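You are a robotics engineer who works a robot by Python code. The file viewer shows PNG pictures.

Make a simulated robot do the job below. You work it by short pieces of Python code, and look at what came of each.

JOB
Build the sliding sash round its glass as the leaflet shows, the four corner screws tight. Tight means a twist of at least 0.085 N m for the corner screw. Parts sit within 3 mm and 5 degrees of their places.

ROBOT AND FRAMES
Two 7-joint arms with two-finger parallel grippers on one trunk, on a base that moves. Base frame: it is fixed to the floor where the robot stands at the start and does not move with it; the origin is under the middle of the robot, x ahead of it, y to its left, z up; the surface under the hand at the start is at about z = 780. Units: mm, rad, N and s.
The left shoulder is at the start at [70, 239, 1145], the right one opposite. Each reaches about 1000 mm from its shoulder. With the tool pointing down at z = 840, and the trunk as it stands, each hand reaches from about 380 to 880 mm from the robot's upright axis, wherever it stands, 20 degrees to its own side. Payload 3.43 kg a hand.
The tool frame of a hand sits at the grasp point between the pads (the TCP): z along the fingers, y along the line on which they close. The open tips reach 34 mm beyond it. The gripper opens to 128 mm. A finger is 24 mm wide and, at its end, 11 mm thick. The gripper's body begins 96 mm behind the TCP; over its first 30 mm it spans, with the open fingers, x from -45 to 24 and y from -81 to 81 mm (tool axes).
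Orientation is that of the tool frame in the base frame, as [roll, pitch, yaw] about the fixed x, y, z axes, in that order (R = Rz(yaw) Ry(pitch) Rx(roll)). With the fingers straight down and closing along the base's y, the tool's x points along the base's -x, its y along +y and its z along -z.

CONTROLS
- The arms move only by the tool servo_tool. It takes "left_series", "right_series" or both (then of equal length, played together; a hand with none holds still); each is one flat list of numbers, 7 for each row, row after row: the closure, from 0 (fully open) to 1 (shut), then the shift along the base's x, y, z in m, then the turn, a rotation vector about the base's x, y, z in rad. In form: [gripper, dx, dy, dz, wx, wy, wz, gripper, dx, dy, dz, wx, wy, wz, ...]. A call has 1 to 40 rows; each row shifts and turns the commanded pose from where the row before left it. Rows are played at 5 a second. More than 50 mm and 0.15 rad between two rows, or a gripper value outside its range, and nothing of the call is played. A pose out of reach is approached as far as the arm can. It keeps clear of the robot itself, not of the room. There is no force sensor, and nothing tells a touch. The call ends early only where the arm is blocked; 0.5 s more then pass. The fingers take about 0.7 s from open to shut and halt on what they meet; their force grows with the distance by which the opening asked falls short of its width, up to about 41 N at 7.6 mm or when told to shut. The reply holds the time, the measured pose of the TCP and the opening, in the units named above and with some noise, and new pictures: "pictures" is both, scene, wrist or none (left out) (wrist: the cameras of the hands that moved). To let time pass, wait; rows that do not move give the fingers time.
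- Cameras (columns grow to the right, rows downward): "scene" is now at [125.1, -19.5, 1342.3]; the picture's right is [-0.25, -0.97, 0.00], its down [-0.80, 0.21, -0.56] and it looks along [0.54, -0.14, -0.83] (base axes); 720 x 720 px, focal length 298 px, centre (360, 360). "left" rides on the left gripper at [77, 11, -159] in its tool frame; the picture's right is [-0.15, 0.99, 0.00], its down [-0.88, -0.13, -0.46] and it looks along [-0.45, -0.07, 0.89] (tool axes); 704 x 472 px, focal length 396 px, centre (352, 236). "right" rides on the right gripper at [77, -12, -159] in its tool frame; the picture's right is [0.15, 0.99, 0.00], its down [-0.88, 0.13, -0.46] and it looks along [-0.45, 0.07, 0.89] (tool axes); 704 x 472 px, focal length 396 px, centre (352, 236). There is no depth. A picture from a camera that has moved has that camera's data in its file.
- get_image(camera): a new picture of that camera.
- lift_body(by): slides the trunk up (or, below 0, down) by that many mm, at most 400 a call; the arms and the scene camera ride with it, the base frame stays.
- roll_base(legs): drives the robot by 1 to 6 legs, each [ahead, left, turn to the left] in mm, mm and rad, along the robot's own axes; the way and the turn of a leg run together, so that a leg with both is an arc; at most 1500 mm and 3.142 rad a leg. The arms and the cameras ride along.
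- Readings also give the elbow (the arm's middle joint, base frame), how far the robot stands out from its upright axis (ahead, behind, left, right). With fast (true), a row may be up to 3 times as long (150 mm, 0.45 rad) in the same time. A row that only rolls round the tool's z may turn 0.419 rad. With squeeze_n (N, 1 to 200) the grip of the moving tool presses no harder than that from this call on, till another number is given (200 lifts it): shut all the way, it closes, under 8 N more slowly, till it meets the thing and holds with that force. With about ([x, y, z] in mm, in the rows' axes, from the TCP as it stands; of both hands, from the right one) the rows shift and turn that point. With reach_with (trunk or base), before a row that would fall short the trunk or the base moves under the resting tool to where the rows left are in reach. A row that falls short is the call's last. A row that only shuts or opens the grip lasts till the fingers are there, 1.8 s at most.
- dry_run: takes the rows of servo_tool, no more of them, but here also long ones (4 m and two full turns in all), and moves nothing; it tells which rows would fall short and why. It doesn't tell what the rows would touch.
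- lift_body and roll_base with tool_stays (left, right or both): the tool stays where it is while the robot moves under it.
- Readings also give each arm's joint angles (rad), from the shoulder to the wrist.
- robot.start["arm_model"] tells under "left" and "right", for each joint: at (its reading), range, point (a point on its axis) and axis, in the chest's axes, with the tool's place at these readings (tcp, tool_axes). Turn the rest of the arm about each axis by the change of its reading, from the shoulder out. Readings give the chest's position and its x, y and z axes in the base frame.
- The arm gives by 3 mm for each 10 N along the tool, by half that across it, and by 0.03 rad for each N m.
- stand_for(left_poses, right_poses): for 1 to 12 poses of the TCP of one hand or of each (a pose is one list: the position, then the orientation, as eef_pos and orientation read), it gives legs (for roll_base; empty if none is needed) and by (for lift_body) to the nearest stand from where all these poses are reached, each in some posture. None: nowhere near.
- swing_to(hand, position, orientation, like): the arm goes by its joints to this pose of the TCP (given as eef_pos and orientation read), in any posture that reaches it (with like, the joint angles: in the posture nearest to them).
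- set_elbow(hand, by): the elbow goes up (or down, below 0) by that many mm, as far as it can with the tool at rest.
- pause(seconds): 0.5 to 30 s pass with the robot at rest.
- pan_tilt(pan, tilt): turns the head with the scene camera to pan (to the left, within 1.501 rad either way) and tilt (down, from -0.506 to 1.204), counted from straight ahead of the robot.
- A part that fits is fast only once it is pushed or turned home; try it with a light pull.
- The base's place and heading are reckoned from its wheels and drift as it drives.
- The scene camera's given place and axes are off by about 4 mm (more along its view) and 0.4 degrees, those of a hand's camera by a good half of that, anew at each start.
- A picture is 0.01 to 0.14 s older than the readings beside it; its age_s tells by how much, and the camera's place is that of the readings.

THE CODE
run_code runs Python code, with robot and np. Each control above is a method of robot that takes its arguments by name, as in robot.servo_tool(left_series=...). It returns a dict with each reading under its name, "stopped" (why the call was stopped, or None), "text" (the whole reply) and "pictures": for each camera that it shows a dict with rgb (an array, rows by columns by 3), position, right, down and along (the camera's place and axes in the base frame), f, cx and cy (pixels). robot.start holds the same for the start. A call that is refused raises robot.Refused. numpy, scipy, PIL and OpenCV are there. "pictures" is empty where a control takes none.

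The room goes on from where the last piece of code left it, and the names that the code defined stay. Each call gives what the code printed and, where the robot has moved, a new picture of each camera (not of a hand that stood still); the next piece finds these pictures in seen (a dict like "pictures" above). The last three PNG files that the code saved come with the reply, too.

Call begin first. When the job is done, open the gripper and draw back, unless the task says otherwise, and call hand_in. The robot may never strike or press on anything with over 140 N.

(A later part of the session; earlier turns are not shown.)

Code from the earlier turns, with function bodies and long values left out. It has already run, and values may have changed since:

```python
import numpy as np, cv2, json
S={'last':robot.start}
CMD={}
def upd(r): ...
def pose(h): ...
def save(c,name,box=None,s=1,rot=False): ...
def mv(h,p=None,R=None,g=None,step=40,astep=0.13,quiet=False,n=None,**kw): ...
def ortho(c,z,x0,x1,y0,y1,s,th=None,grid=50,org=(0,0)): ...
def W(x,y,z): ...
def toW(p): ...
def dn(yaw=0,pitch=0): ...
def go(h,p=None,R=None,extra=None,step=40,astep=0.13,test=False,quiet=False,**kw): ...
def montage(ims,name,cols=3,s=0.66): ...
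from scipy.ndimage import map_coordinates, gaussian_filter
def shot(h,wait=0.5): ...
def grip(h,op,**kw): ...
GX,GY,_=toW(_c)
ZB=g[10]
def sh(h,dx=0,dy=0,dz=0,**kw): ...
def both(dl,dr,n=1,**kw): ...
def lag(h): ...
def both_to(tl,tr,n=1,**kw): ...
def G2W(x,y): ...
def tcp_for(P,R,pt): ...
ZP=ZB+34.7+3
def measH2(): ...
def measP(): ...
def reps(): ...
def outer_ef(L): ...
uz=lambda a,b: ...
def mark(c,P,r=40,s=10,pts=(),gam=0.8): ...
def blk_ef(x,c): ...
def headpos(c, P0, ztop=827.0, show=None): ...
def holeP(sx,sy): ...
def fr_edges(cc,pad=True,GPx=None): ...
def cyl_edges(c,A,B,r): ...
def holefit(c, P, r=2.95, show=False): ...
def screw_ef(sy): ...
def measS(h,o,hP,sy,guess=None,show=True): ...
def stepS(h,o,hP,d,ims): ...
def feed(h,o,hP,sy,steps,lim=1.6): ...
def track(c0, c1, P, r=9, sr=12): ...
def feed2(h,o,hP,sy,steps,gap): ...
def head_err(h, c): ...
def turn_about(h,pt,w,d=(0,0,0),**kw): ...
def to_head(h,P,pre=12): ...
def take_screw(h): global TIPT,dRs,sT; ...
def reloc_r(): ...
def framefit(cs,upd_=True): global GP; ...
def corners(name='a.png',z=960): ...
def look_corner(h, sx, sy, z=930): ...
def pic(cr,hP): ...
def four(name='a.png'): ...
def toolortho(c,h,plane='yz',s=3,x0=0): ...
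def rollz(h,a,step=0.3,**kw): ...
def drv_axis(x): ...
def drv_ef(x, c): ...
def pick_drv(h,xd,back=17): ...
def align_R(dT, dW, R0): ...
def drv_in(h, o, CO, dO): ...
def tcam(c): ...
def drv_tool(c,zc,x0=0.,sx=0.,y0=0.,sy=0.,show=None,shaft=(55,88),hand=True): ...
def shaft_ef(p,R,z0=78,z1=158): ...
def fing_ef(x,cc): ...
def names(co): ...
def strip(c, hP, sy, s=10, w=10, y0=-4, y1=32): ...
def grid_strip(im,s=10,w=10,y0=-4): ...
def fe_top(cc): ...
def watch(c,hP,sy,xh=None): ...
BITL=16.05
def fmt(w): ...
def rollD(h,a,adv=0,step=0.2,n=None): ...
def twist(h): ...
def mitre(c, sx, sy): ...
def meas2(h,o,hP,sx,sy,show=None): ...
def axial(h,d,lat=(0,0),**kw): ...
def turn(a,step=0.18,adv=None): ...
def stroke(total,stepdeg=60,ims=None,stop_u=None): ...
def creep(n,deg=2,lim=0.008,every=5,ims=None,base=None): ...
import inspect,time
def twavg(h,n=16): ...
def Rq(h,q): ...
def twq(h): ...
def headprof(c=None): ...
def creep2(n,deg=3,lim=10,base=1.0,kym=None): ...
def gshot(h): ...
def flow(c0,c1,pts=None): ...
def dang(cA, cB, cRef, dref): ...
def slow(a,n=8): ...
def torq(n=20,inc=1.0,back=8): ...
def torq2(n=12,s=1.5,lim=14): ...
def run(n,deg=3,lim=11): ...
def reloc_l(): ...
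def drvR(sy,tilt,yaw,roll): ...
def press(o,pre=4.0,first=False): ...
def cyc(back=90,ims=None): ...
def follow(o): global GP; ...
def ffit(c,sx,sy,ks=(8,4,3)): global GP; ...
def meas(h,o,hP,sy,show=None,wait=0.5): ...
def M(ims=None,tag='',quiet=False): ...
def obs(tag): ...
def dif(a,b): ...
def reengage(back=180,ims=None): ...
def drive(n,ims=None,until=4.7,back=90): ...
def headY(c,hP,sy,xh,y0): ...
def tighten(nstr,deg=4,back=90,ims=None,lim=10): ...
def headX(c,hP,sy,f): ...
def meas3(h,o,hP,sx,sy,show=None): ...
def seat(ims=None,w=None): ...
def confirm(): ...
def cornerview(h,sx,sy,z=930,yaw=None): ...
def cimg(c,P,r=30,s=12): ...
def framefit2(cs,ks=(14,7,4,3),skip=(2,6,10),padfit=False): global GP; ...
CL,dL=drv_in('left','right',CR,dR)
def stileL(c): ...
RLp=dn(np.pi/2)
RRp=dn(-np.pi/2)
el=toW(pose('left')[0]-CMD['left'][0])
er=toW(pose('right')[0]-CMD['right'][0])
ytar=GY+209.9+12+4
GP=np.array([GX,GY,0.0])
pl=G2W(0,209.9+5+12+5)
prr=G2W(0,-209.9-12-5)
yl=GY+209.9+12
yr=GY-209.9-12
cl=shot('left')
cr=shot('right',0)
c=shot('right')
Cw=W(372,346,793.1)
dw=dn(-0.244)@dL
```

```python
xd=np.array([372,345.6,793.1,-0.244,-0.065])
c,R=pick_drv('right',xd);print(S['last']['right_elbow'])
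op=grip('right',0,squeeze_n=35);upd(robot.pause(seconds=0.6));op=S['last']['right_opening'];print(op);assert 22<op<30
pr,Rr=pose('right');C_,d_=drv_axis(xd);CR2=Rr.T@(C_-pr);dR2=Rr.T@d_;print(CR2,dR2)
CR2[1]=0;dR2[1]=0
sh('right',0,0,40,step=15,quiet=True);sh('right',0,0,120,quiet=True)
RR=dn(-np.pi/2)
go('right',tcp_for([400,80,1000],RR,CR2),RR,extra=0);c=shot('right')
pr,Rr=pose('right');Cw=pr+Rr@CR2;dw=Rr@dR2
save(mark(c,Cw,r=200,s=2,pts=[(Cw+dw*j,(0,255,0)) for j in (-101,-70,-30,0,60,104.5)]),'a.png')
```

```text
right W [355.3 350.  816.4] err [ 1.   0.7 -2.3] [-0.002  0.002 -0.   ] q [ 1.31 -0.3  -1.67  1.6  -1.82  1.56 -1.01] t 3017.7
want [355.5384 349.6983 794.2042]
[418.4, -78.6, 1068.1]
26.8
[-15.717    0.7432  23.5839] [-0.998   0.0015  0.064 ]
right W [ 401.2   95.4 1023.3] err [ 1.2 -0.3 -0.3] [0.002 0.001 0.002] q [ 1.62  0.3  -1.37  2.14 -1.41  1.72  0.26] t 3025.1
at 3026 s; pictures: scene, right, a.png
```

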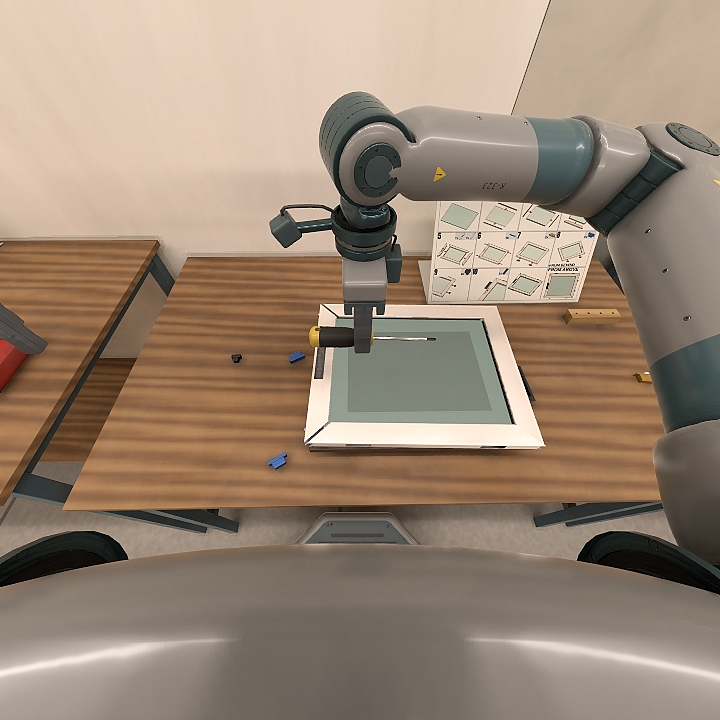

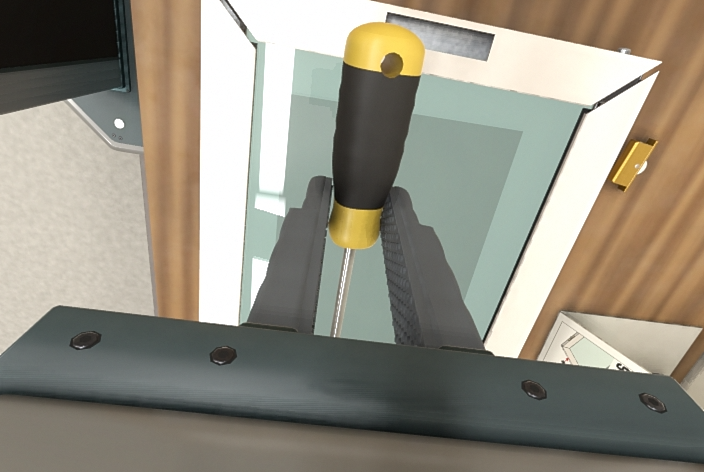

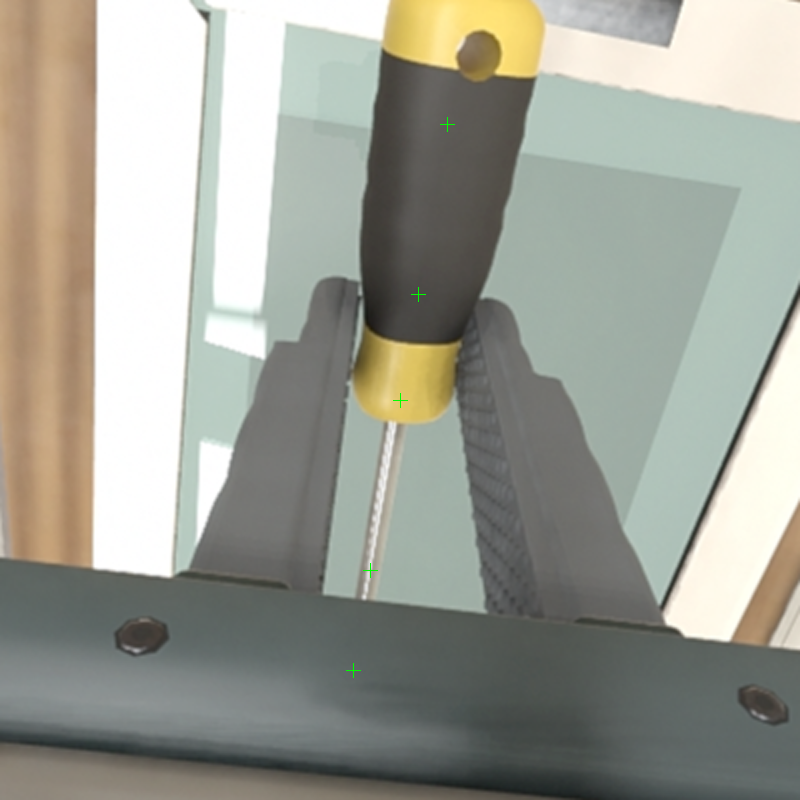

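```python
grip('left',56,squeeze_n=200)
pr,Rr=pose('right');Cw=pr+Rr@CR2;dw=Rr@dR2
R0=align_R(np.array([0,0,1.]),dw,dn(np.pi/2,0.064-np.pi/2))
go('left',Cw-dw*(72+120),R0,extra=0)
go('left',Cw-dw*(72+45),R0,extra=0,step=25)
ims=[];Ci,di=drv_in('left','right',CR2,dR2);print(Ci,di)
x=drv_tool(shot('left'),Ci[2],x0=Ci[0],sx=di[0],y0=Ci[1],sy=di[1],show=ims)
rollz('left',-np.pi/2)
Ci,di=drv_in('left','right',CR2,dR2);print(Ci,di)
x2=drv_tool(shot('left'),Ci[2],x0=Ci[0],sx=di[0],y0=Ci[1],sy=di[1],show=ims)
montage(ims,'a.png',cols=2,s=1)
```

```text
left W [ 402.5  271.6 1010.9] err [ 2.   0.  -0.3] [-0.003  0.002 -0.003] q [ 1.04  1.31 -1.41  2.21 -0.15  0.64 -1.84] t 3033.7
left W [ 402.3  194.7 1007.6] err [ 1.5 -2.   0.9] [-0.003  0.002  0.001] q [ 1.06  1.15 -1.44  2.27 -0.24  0.41 -1.75] t 3034.8
[ -2.1342   1.8464 114.4046] [-0.0032  0.0011  1.    ]
y at handle 1.22, at tip 1.60, slope 0.0022 [ 3.39 16.45]
[ -2.5926  -2.3423 114.9657] [ 0.0012 -0.0018  1.    ]
y at handle -5.35, at tip -13.33, slope -0.0457 [ 3.05 15.85]
at 3038 s; pictures: scene, left, a.png
```

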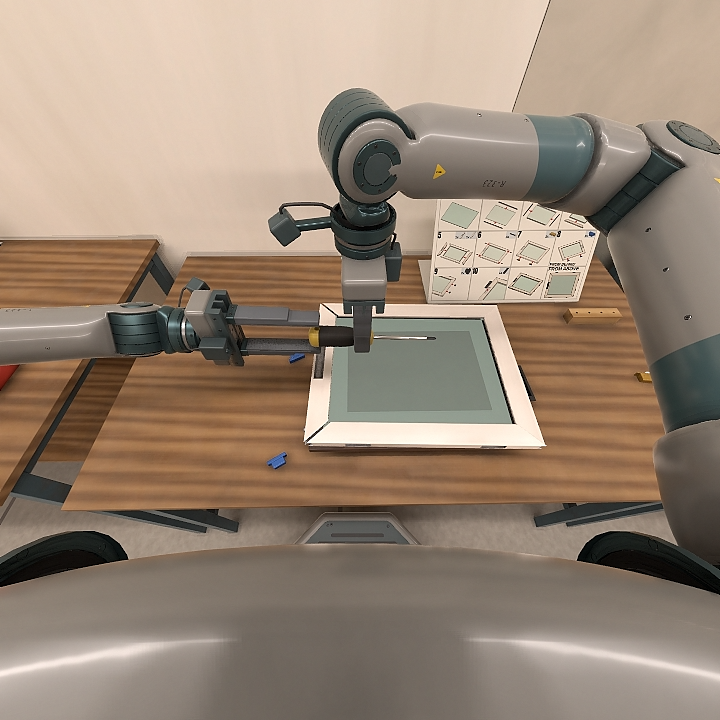

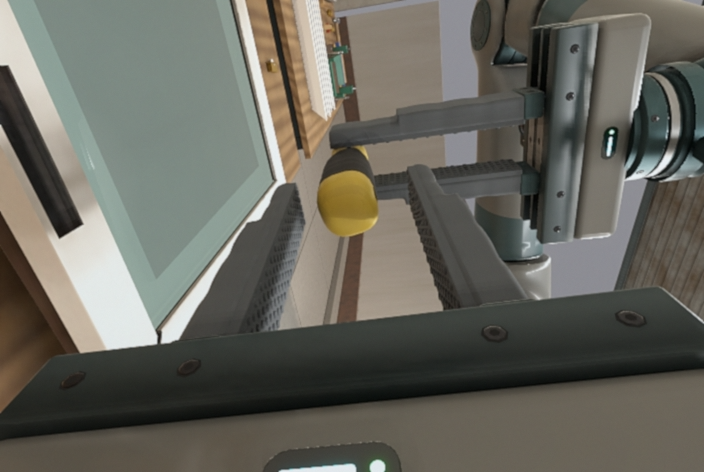

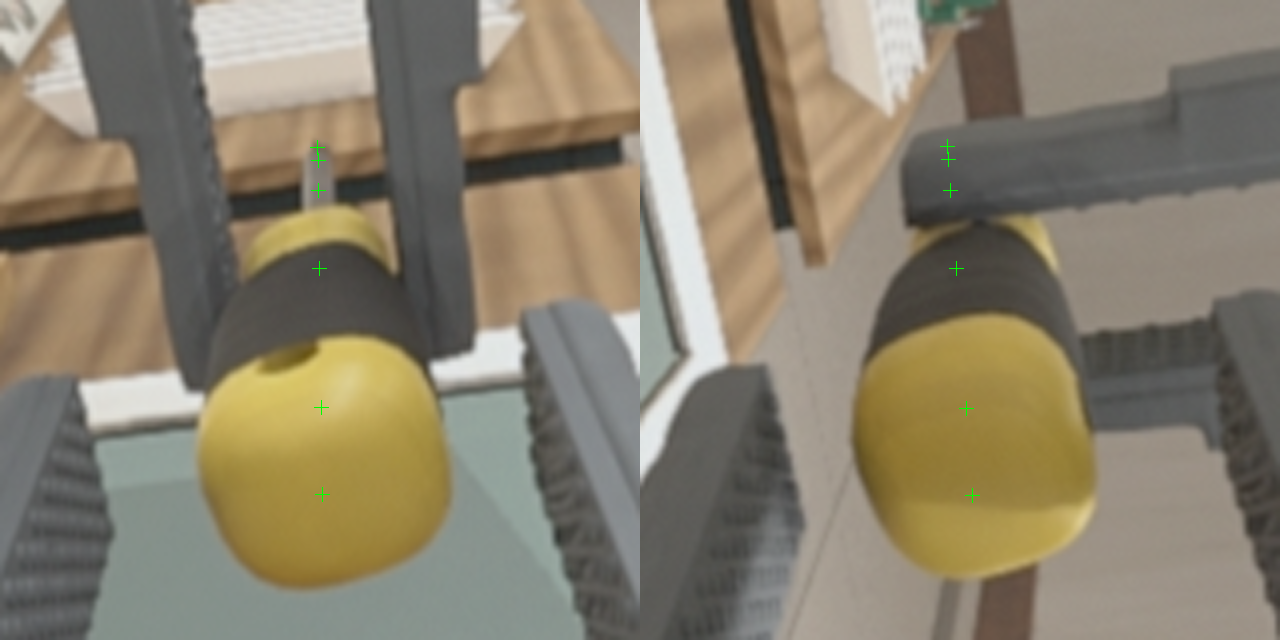

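```python
vs=[shot('left',0)]
rollz('left',-np.radians(50));vs.append(shot('left'))
rollz('left',np.radians(105));vs.append(shot('left'))
rollz('left',np.radians(35));vs.append(shot('left'))
pr,Rr=pose('right');Cw=pr+Rr@CR2;dw=Rr@dR2
montage([mark(c,Cw-dw*30,r=80,s=4,pts=[(Cw+dw*j,(0,255,0)) for j in (-100,-70,0,60,90,104.5)]) for c in vs],'a.png',cols=2,s=1)
```

```text
at 3048 s; pictures: scene, left, a.png
```

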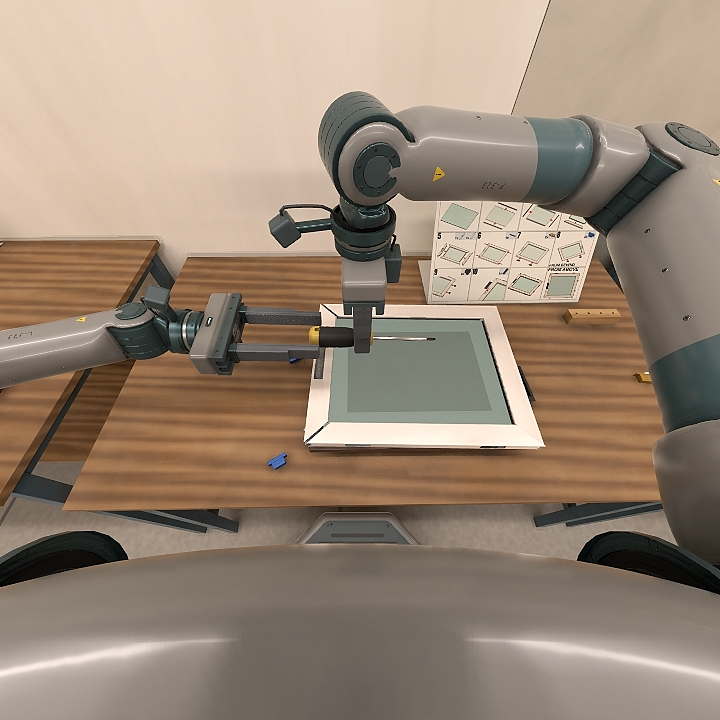

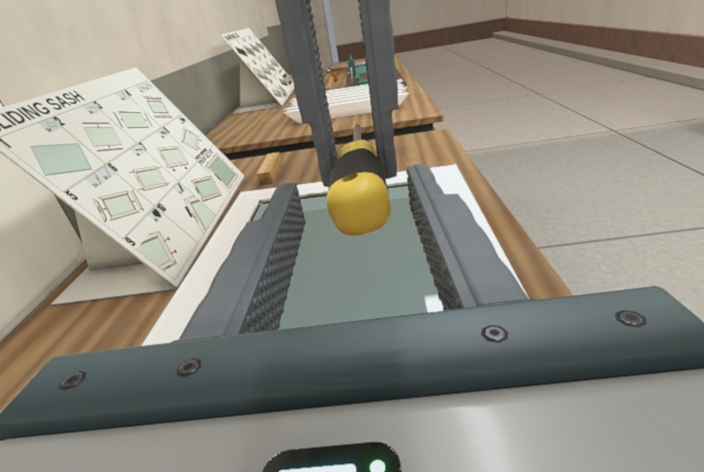

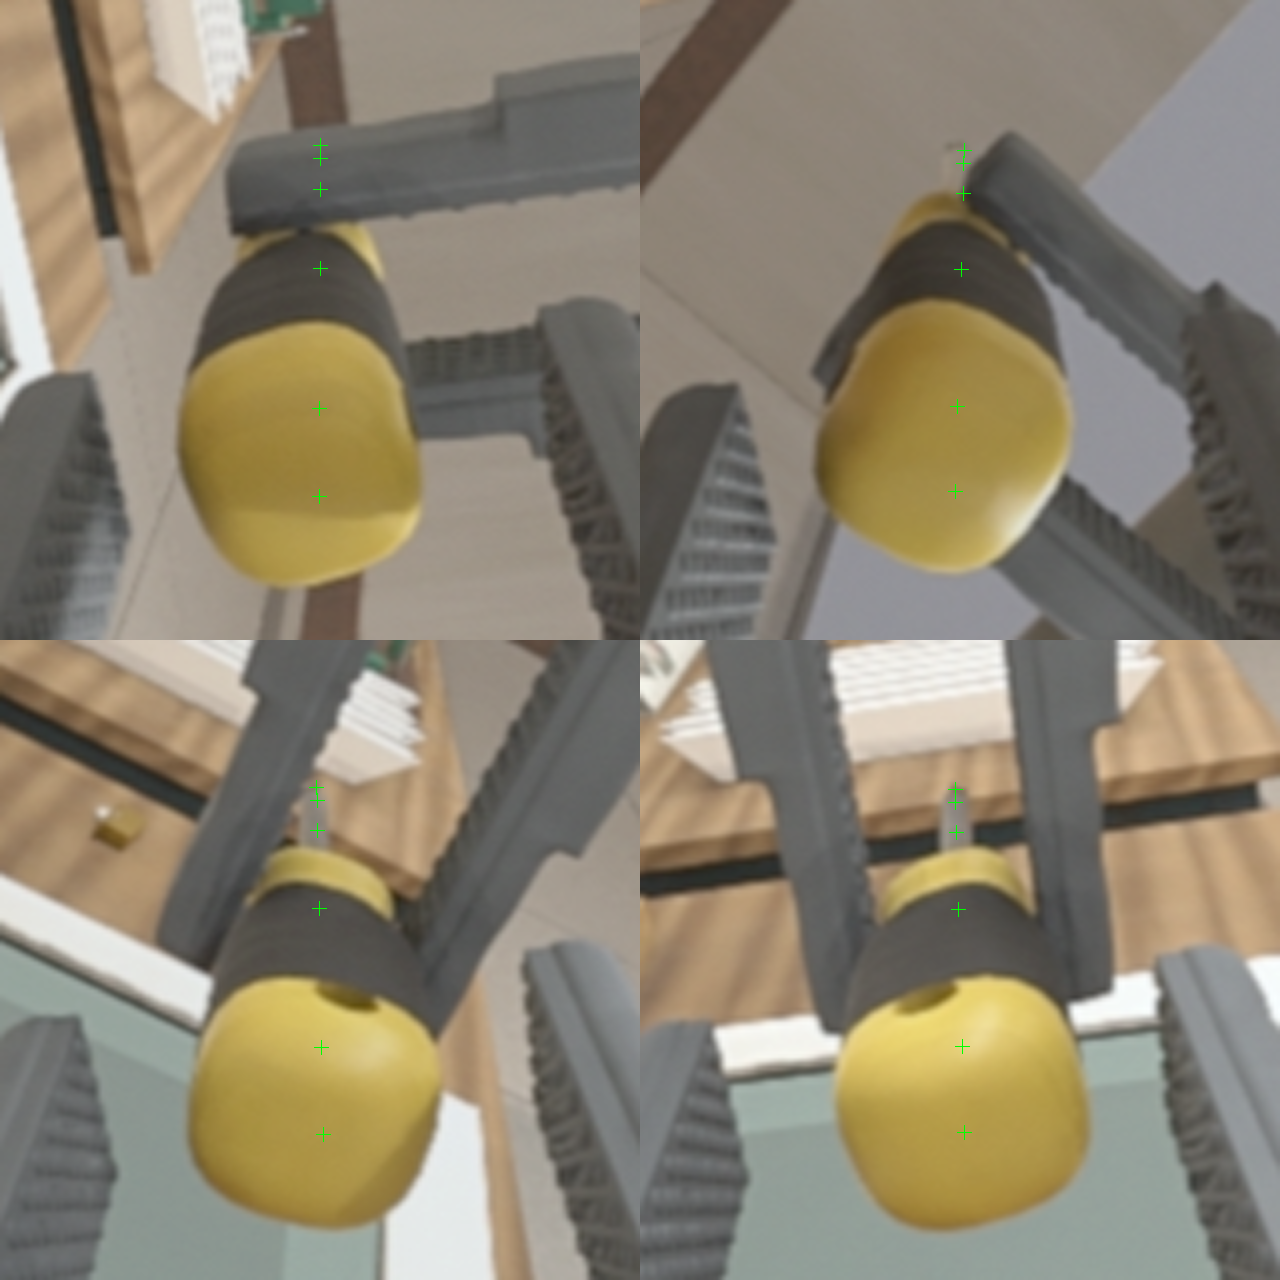

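```python
CR2=CR2+Rr.T@np.array([0,0,-2.0])
rollz('left',-np.pi/2)
def servo_in(h,o,CO,dO,zt,n=2):
    for i in range(n):
        Ci,di=drv_in(h,o,CO,dO);p,R=CMD[h]
        mv(h,p+R@(Ci-[0,0,zt])*(1 if i==0 else 0.7),step=12,quiet=True)
    return drv_in(h,o,CO,dO)
Ci,di=servo_in('left','right',CR2,dR2,72.0);print(Ci,di)
c=shot('left');pr,Rr=pose('right');Cw=pr+Rr@CR2;dw=Rr@dR2;c2=shot('right',0)
montage([mark(c,Cw-dw*50,r=100,s=3,pts=[(Cw+dw*j,(0,255,0)) for j in (-100,-70,0,60,90,104.5)]),mark(c2,Cw-dw*40,r=100,s=3,pts=[(Cw+dw*j,(0,255,0)) for j in (-100,-70,0,60,90,104.5)])],'a.png',cols=2,s=1)
```

```text
[ 0.1109  0.028  71.3236] [ 0.001  -0.0018  1.    ]
at 3056 s; pictures: scene, left, a.png
```

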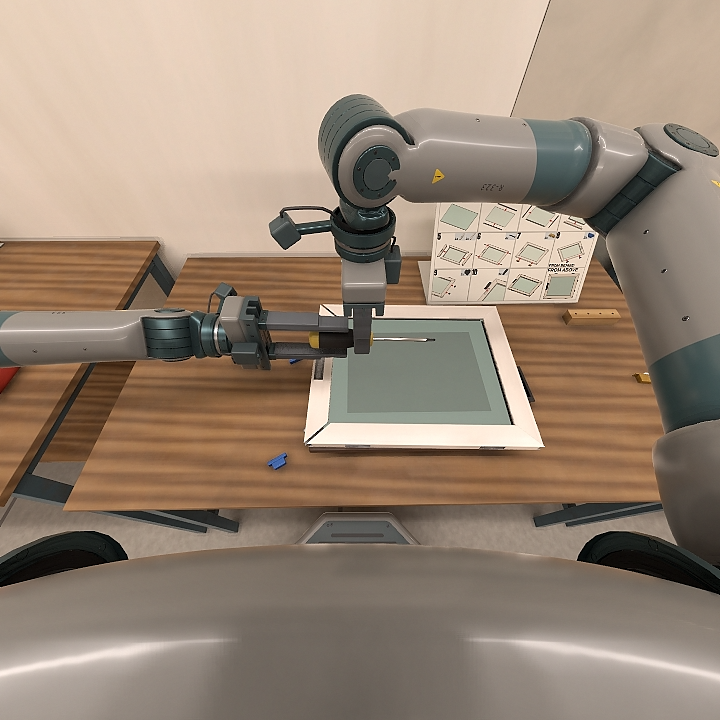

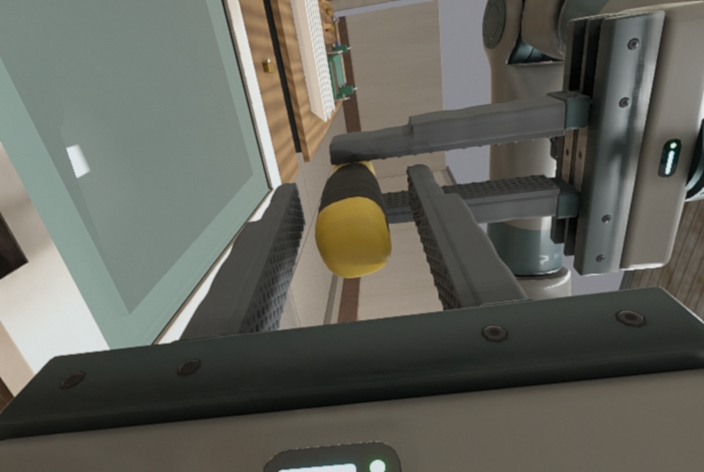

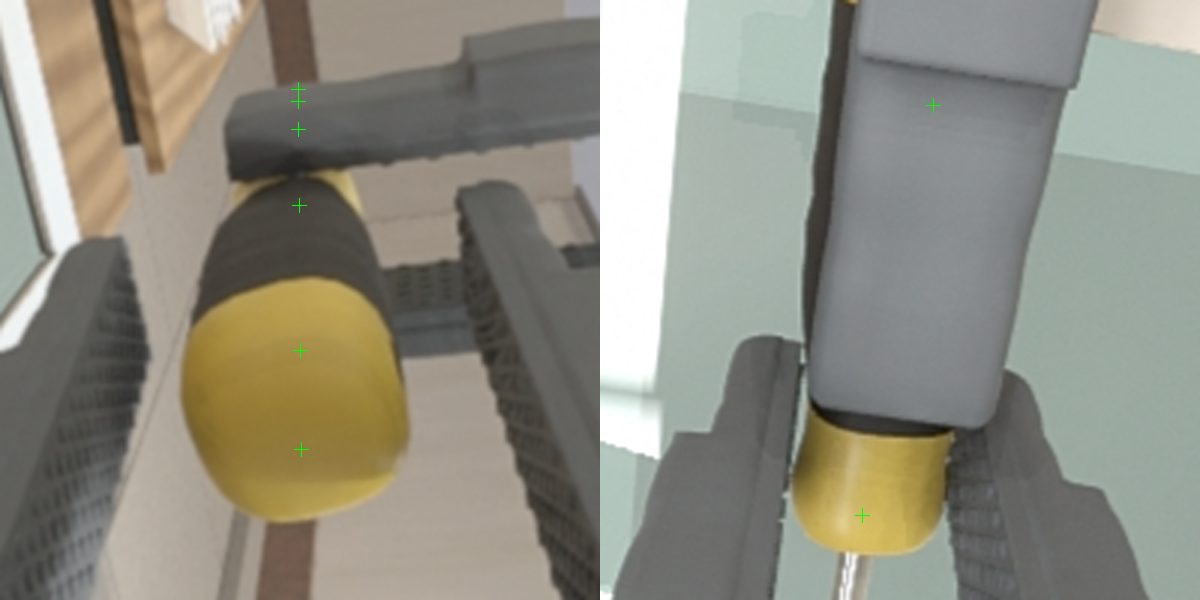

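```python
op=grip('left',0,squeeze_n=200);upd(robot.pause(seconds=0.6));op=S['last']['left_opening'];print(op);assert 26<op<31
grip('right',56,squeeze_n=200);upd(robot.pause(seconds=0.5))
sh('right',0,-3,70,step=20,quiet=True)
go('right',W(420,-120,1100),dn(-np.pi/2),extra=0,quiet=True)
rollz('left',np.pi/2)
ims=[];c=shot('left');x=drv_tool(c,71.5,show=ims);print(S['last']['left_opening'],S['last']['left_joint angles'])
t=tcam(c);ims.append(mark(t,np.array([0,0,176.]),r=20,s=16,pts=[(np.array([0,0,176.]),(0,255,0)),(np.array([2,0,176.]),(255,0,0))]))
montage(ims,'a.png',cols=2,s=1)
```

```text
28.4
y at handle -0.36, at tip 0.01, slope 0.0021 [ 3.19 16.52]
28.4 [1.049, 1.044, -1.452, 2.288, -0.367, 0.302, -1.644]
at 3069 s; pictures: scene, right, left, a.png
```

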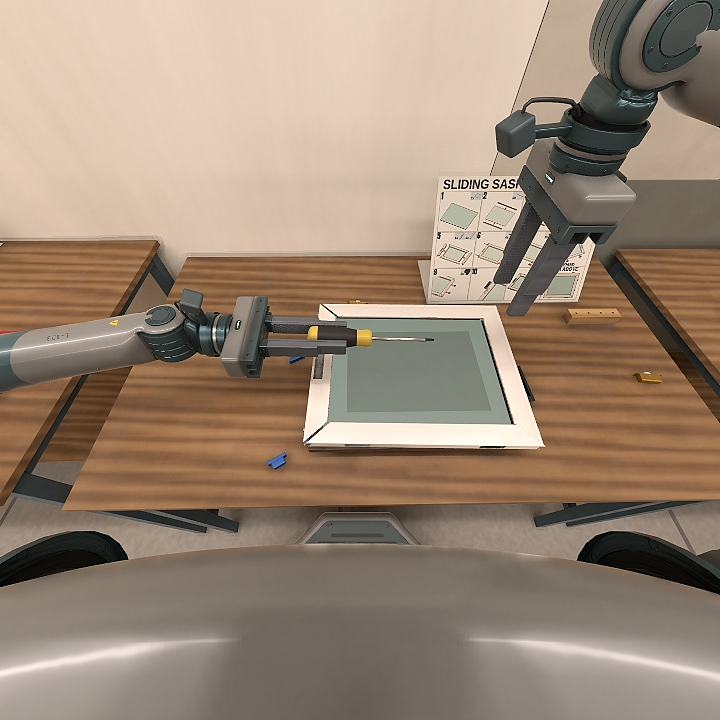

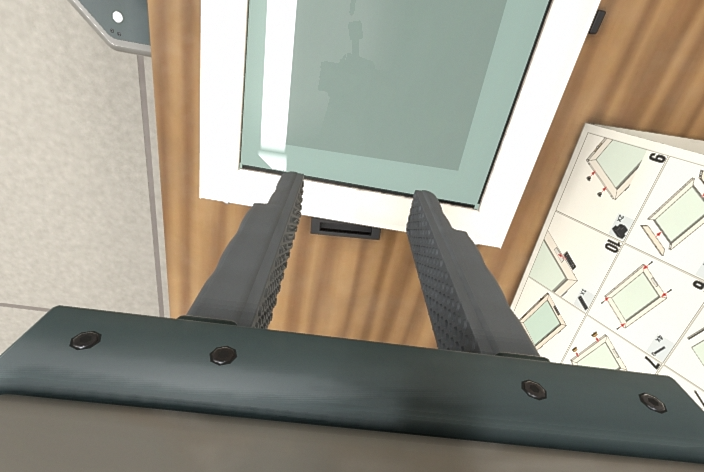

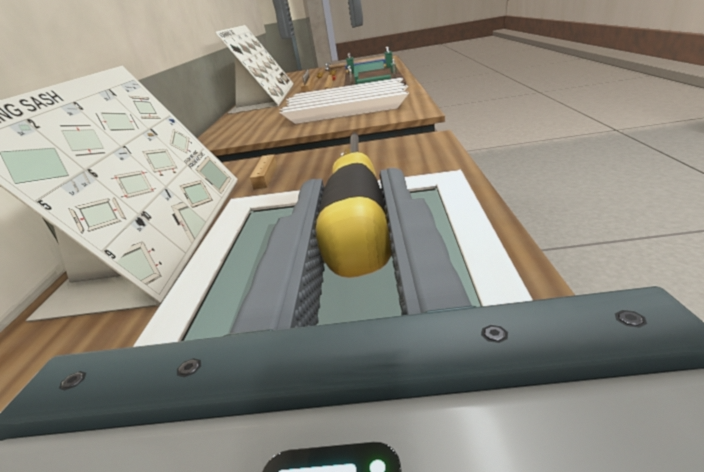

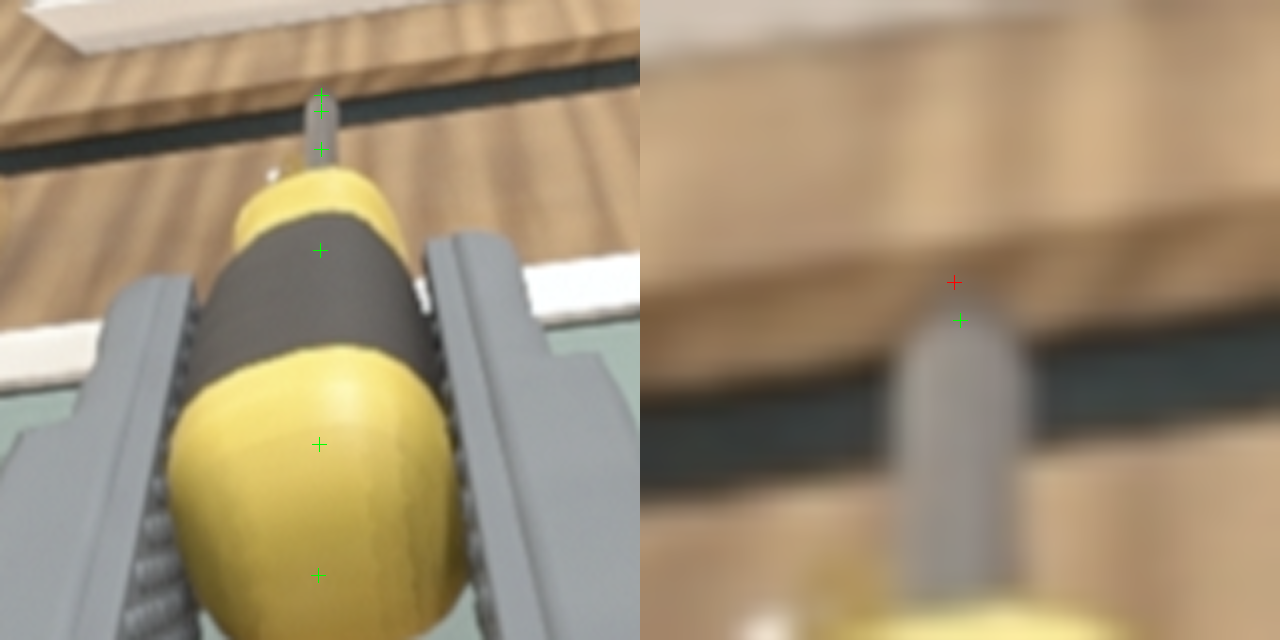

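```python
TIPD=np.array([0.6,0,176.])
hP=holeP(-1,1);R=drvR(1,0.05,0.0,0);print(toW(R[:,2]))
go('left',tcp_for(hP+[0,60,120],R,TIPD),R,extra=0)
go('left',tcp_for(hP+[0,50,40],R,TIPD),R,extra=0)
for ro in (-115,-100,70,95): print(ro,go('left',tcp_for(hP+[0,5,0],drvR(1,0.05,0,ro),TIPD),drvR(1,0.05,0,ro),extra=0,test=True))
RW=dn(-np.pi/2,-0.12)
go('right',W(420,60,990),RW,extra=0,quiet=True);c1=shot('right')
go('right',W(*G2W(-150.5,140),930),RW,extra=0);c2=shot('right')
framefit2([c1,c2],ks=(14,8,4,3))
save(ortho(c2,ZB+18,255,375,100,230,7,grid=10),'a.png')
```

```text
[-0.0312 -0.9983 -0.05  ]
left W [315.1 433.6 977.1] err [ 1.7 -1.5  0.4] [ 0.002  0.002 -0.001] q [ 0.68  1.65 -1.3   2.05 -0.03  1.14 -2.18] t 3075.1
left W [316.2 423.8 896.1] err [ 2.9 -1.3 -0.6] [ 0.002  0.002 -0.   ] q [ 0.59  1.52 -1.36  1.95 -0.07  1.12 -2.31] t 3076.4
ok extra 0
-115 True
ok extra 0
-100 True
ok extra 0
70 True
ok extra 0
95 True
right W [296.6 130.6 929. ] err [ 0.3  0.8 -1. ] [-0.004  0.002 -0.001] q [ 1.5   0.2  -1.57  2.41 -1.69  1.52  0.62] t 3080.2
fit [442.2038 -14.8332  -0.0317] +- [0.292 7.996 0.001] res 0.27 [(0, 1, 16), (0, 3, 18), (1, 3, 12), (1, 11, 11)]
rel jig [ 2.4255  1.5472 -0.0317]
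at 3081 s; pictures: scene, right, left, a.png
```

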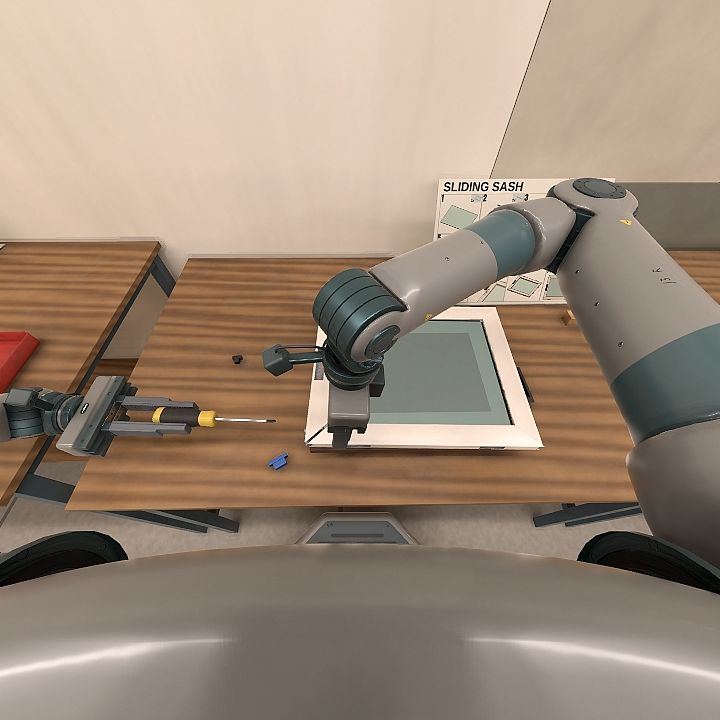

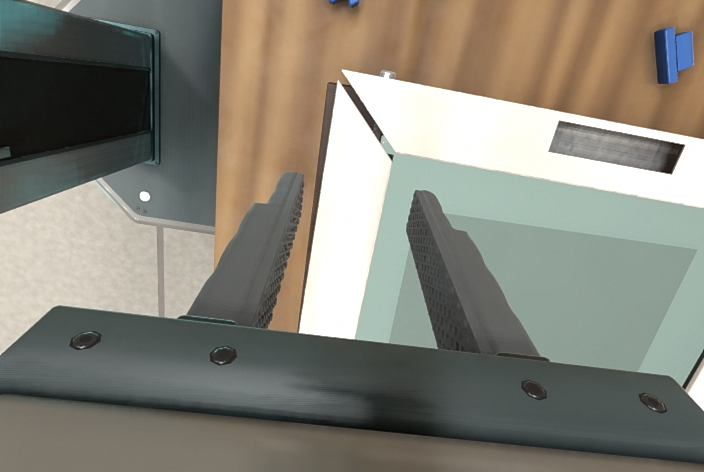

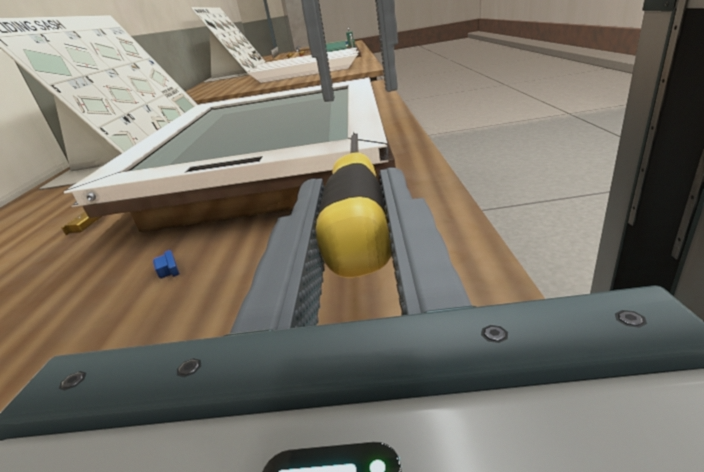

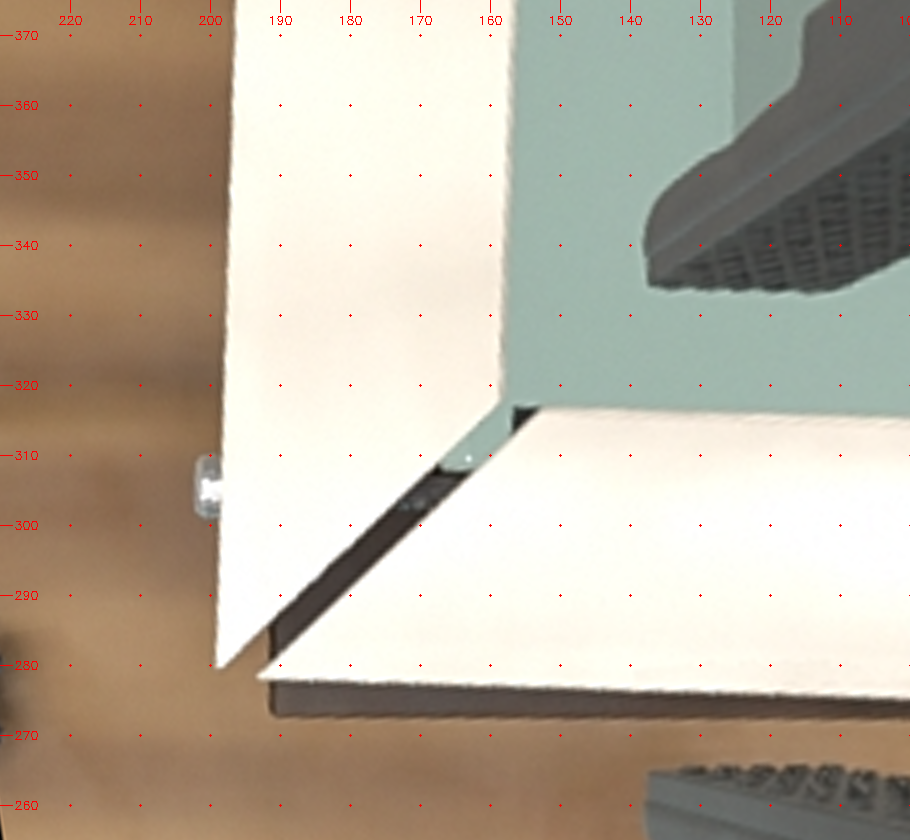

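```python
RW=dn(-np.pi/2+GP[2],-0.12)
def hold_rail(o,X,Y,RW,zt=887.6):
    go(o,W(X,Y,905),RW,extra=0,quiet=True);e=toW(pose(o)[0]-CMD[o][0])
    go(o,W(X-e[0],Y-e[1],zt+4-e[2]),RW,extra=0,quiet=True,step=8);e2=toW(pose(o)[0])-[X,Y,zt+4]
    sh(o,-0.5*e2[0],-0.5*e2[1],-4-0.6*e2[2],quiet=True,step=3);print(toW(pose(o)[0]))
    grip(o,0,squeeze_n=25);upd(robot.pause(seconds=0.6));print('open',S['last'][o+'_opening'],toW(pose(o)[0]),lag(o))
hold_rail('right',296.6,133,RW)
GP[1]+=3.5
DR=dict(h='left',o='right',sx=-1,sy=1,roll=0,lo=-38,hi=60,z0=0.0,tilt=0.05,yaw=0,tot=0,f2=4.3)
c=shot('right',0);print(ffit(c,-1,1),GP)
hP=holeP(-1,1);R=drvR(1,0.05,0,0)
go('left',tcp_for(hP+[0.7,24,15],R,TIPD),R,extra=0,quiet=True,step=15)
go('left',tcp_for(hP+[0.5,16,0.8],R,TIPD),R,extra=0,step=6)
ims=[];w=M(ims);montage(ims,'a.png',cols=1,s=1.2)
```

```text
[296.9973 133.2877 889.5   ]
open 39.7 [297.5313 132.2803 889.    ] [2.1 0.  0.1]
Traceback (most recent call last):
  File "code271", line 10, in <module>
    c=shot('right',0);print(ffit(c,-1,1),GP)
                            ~~~~^^^^^^^^
  File "code239", line 6, in ffit
    x=fitobj([c],ef,GP,[0.01,4,.02],ks=ks,n=70,verbose=False,trim=0.02);e=ef(x,c)[0]
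  File "code36", line 25, in fitobj
    r=f(x);J=np.stack([(f(x+1e-5*np.eye(len(x))[j])-r)/1e-5 for j in range(len(x))],1)
  File "code36", line 23, in f
    return np.concatenate([lineres(cs[ci],Es[ci][ei][0],Es[ci][ei][1],p) if Es[ci][ei] is not None else np.zeros(len(p)) for ci,ei,p in ob])
           ~~~~~~~~~~~~~~^^^^^^^^^^^^^^^^^^^^^^^^^^^^^^^^^^^^^^^^^^^^^^^^^^^^^^^^^^^^^^^^^^^^^^^^^^^^^^^^^^^^^^^^^^^^^^^^^^^^^^^^^^^^^^^^^^^
ValueError: need at least one array to concatenate
at 3089 s; pictures: scene, right
```

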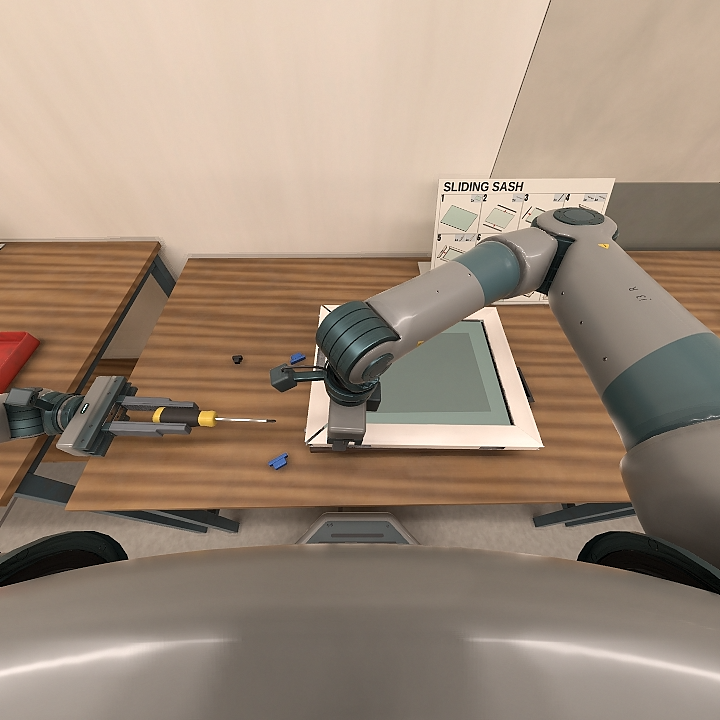

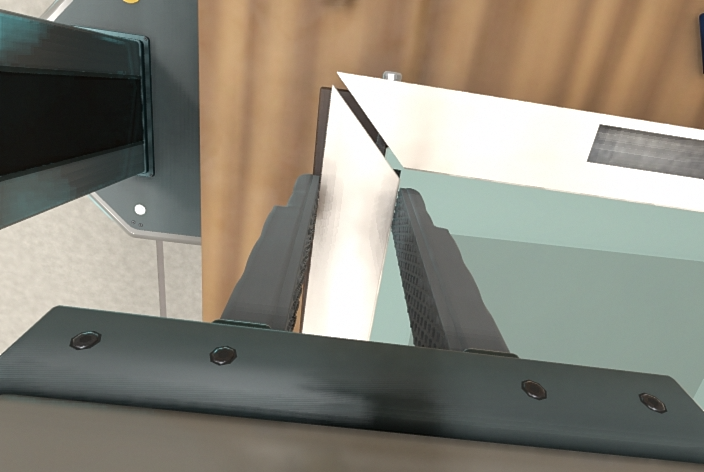

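```python
GP[1]=-15.1
c=shot('right',0);print(ffit(c,-1,1),GP)
hP=holeP(-1,1);R=drvR(1,0.05,0,0)
go('left',tcp_for(hP+[0.7,24,15],R,TIPD),R,extra=0,quiet=True,step=15)
go('left',tcp_for(hP+[-1.5,15,0.8],R,TIPD),R,extra=0,step=6)
ims=[];w=M(ims);montage(ims,'a.png',cols=1,s=1.2)
```

```text
True [442.2038 -17.9285  -0.034 ]
left W [315.9 386.4 858.4] err [ 3.  -0.9  0.9] [0.001 0.002 0.001] q [ 0.54  1.41 -1.37  1.94 -0.09  1.02 -2.36] t 3095.1
<string>:12: RuntimeWarning: invalid value encountered in scalar divide
Traceback (most recent call last):
  File "code272", line 6, in <module>
    ims=[];w=M(ims);montage(ims,'a.png',cols=1,s=1.2)
             ~^^^^^
  File "code239", line 20, in M
    w=meas3(DR['h'],DR['o'],holeP(DR['sx'],DR['sy']),DR['sx'],DR['sy'],ims)
  File "code248", line 21, in meas3
    for x_,y_,col in ((w['xh'],f,(0,255,0)),(w.get('xb',0),w.get('tip',0),(255,255,0))): cv2.drawMarker(g,(int((x_+12.5)*12),int((y_+4)*12)),col,cv2.MARKER_CROSS,14,1)
                                                                                                                             ~~~^^^^^^^^^^^
ValueError: cannot convert float NaN to integer
at 3096 s; pictures: scene, left
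```

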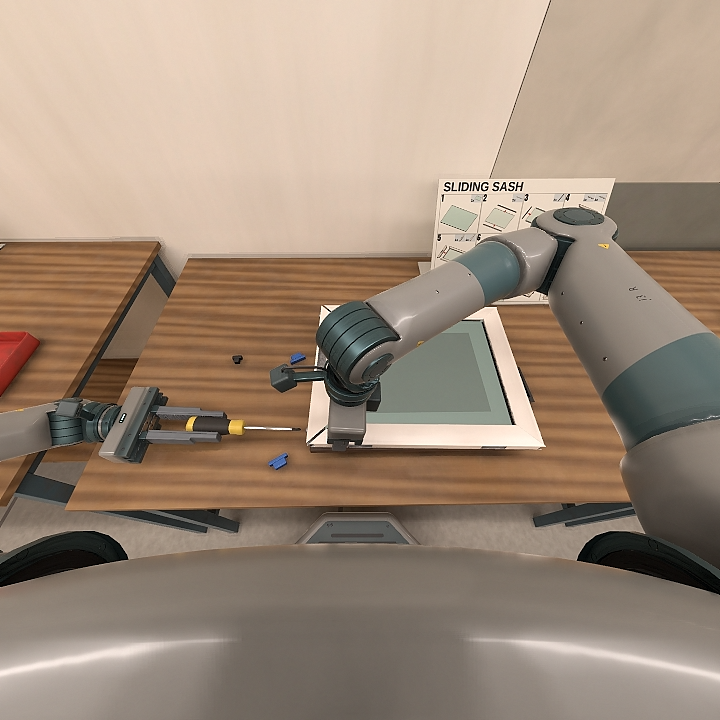

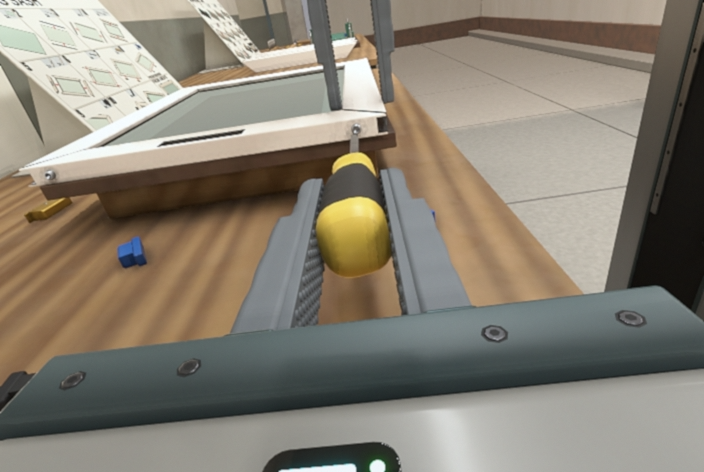

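```python
c=shot('right',0);print(ffit(c,-1,1),GP);hP=holeP(-1,1)
print(watch(c,hP,1))
save(grid_strip(strip(c,hP,1,s=20,w=12.5,y1=32),s=20,w=12.5),'a.png');save(c,'b.png',box=(250,0,550,220),s=4)
```

```text
True [442.2038 -19.3371  -0.0288]
{'xb': -5.42, 'tip': nan, 'face': 3.4, 'xh': -0.15, 'under': 1.3}
at 3100 s; pictures: a.png, b.png
```

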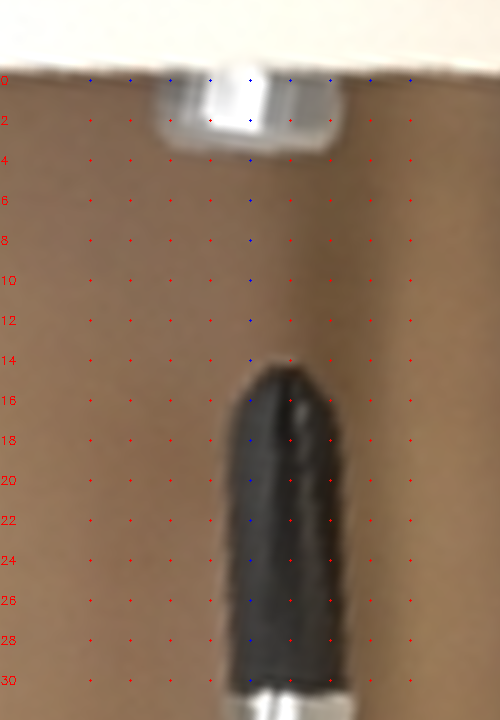

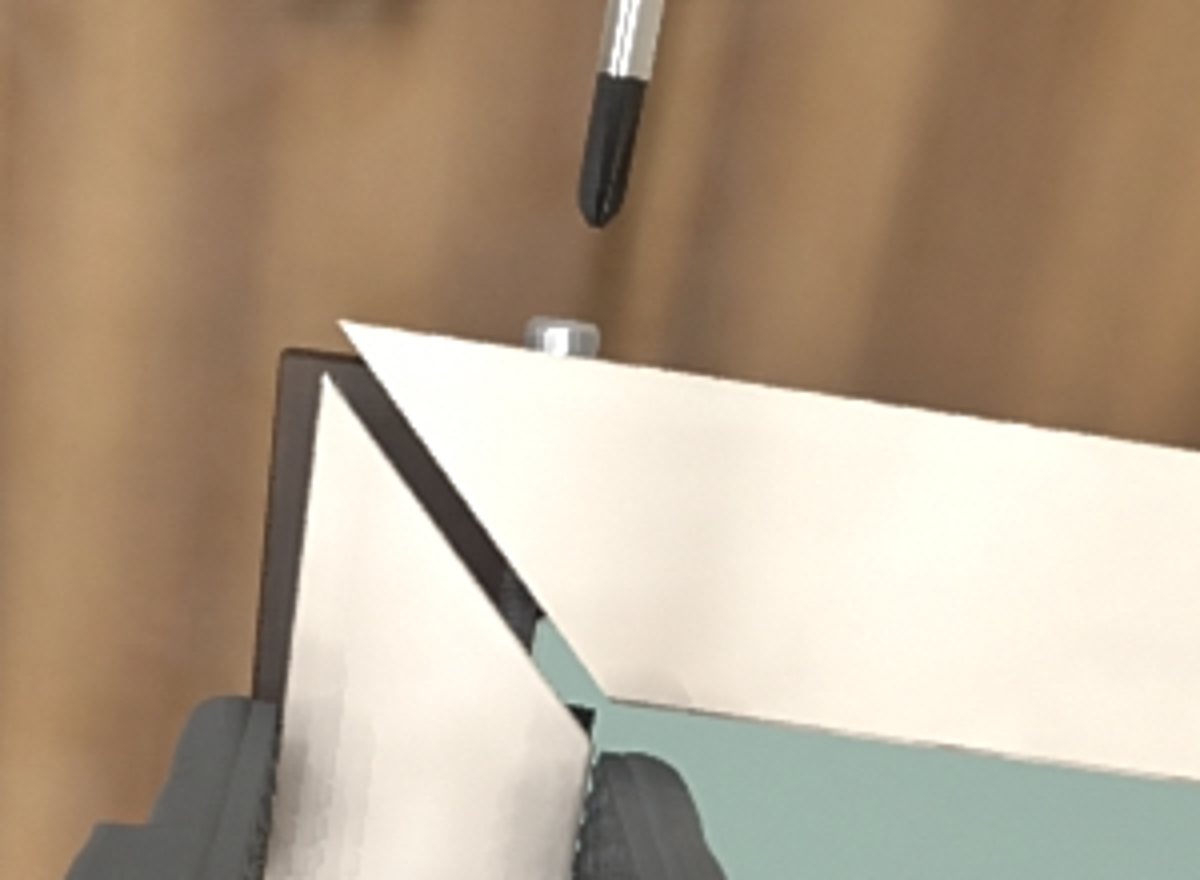

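```python
from scipy.ndimage import uniform_filter
print(BITL)
def watch(c,hP,sy):
    s=10;im=strip(c,hP,sy,s=s,w=14,y0=8,y1=40).astype(float);Y=np.arange(im.shape[0])/s+8+0.05;X=np.arange(im.shape[1])/s-14+0.05
    Bb=uniform_filter(np.minimum(im[...,2],200),(16,50));Rd=uniform_filter(im[...,0],(44,36))
    sc=Bb[37:]-Rd[:-37];valid=uniform_filter((im.sum(2)>0)*1.,(20,50))[37:]>0.99;sc=np.where(valid,sc,-999)
    j,i=np.unravel_index(sc.argmax(),sc.shape)
    if sc[j,i]<40: return {}
    yb=Y[j+26];xb=X[i]
    g=np.gradient(gaussian_filter(np.minimum(im[:,abs(X-xb)<1.8,2],190).mean(1),2));k=np.where(abs(Y-yb)<2)[0];jj=k[g[k].argmax()]
    sl=slice(max(jj-8,0),jj+9);w=np.maximum(g[sl]-0.4*g[jj],0);yb=float(w@Y[sl]/w.sum())
    # centre of the bright shaft just behind the bit
    p=np.minimum(im[(Y>yb+0.6)&(Y<yb+2.2),:,2].mean(0),150);g=np.gradient(gaussian_filter(p,2.5));best=None
    for wd in (56,58,60,62,64):
        q=g[:-wd]-g[wd:];q=np.where(abs(X[:-wd]+wd/20-xb)<2,q,-9);jj=q.argmax()
        if best is None or q[jj]>best[0]: best=(q[jj],X[jj]+wd/20)
    dz=toW(CMD[DR['h']][1][:,2]);slope=(dz[0]+GP[2]*dz[1])/abs(dz[1])
    cam=toW(c['position'])-hP;par=-(cam[0]+GP[2]*cam[1]-best[1])/cam[2]*(-dz[2])*16
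    return dict(xb=best[1]+slope*14-par,tip=yb-BITL)
ims=[];w=M(ims);turn(-38,adv=0,step=0.3);w=M(ims)
axial('left',-w['depth']-2.5,lat=(0.8*(w['xh']-w['xb']),0.7*(0.3-w['hz'])),step=3);w=M(ims)
montage(ims,'a.png',cols=3,s=1.2)
```

```text
16.05
 0 xb 1.96 tip 15.50 xh 0.00 f2 3.66 ly -0.90 hz -0.17 gy -4.29 yaw -27.24 depth -11.84 -2.8
 -38 xb 0.89 tip 15.53 xh -0.30 f2 3.65 ly -1.10 hz -0.16 gy -4.52 yaw -28.96 depth -11.88 -1.0
 -38 xb 0.30 tip 6.49 xh -0.30 f2 3.72 ly -0.50 hz 0.41 gy -4.66 yaw -29.44 depth -2.77 2.0
at 3109 s; pictures: scene, left, a.png
```

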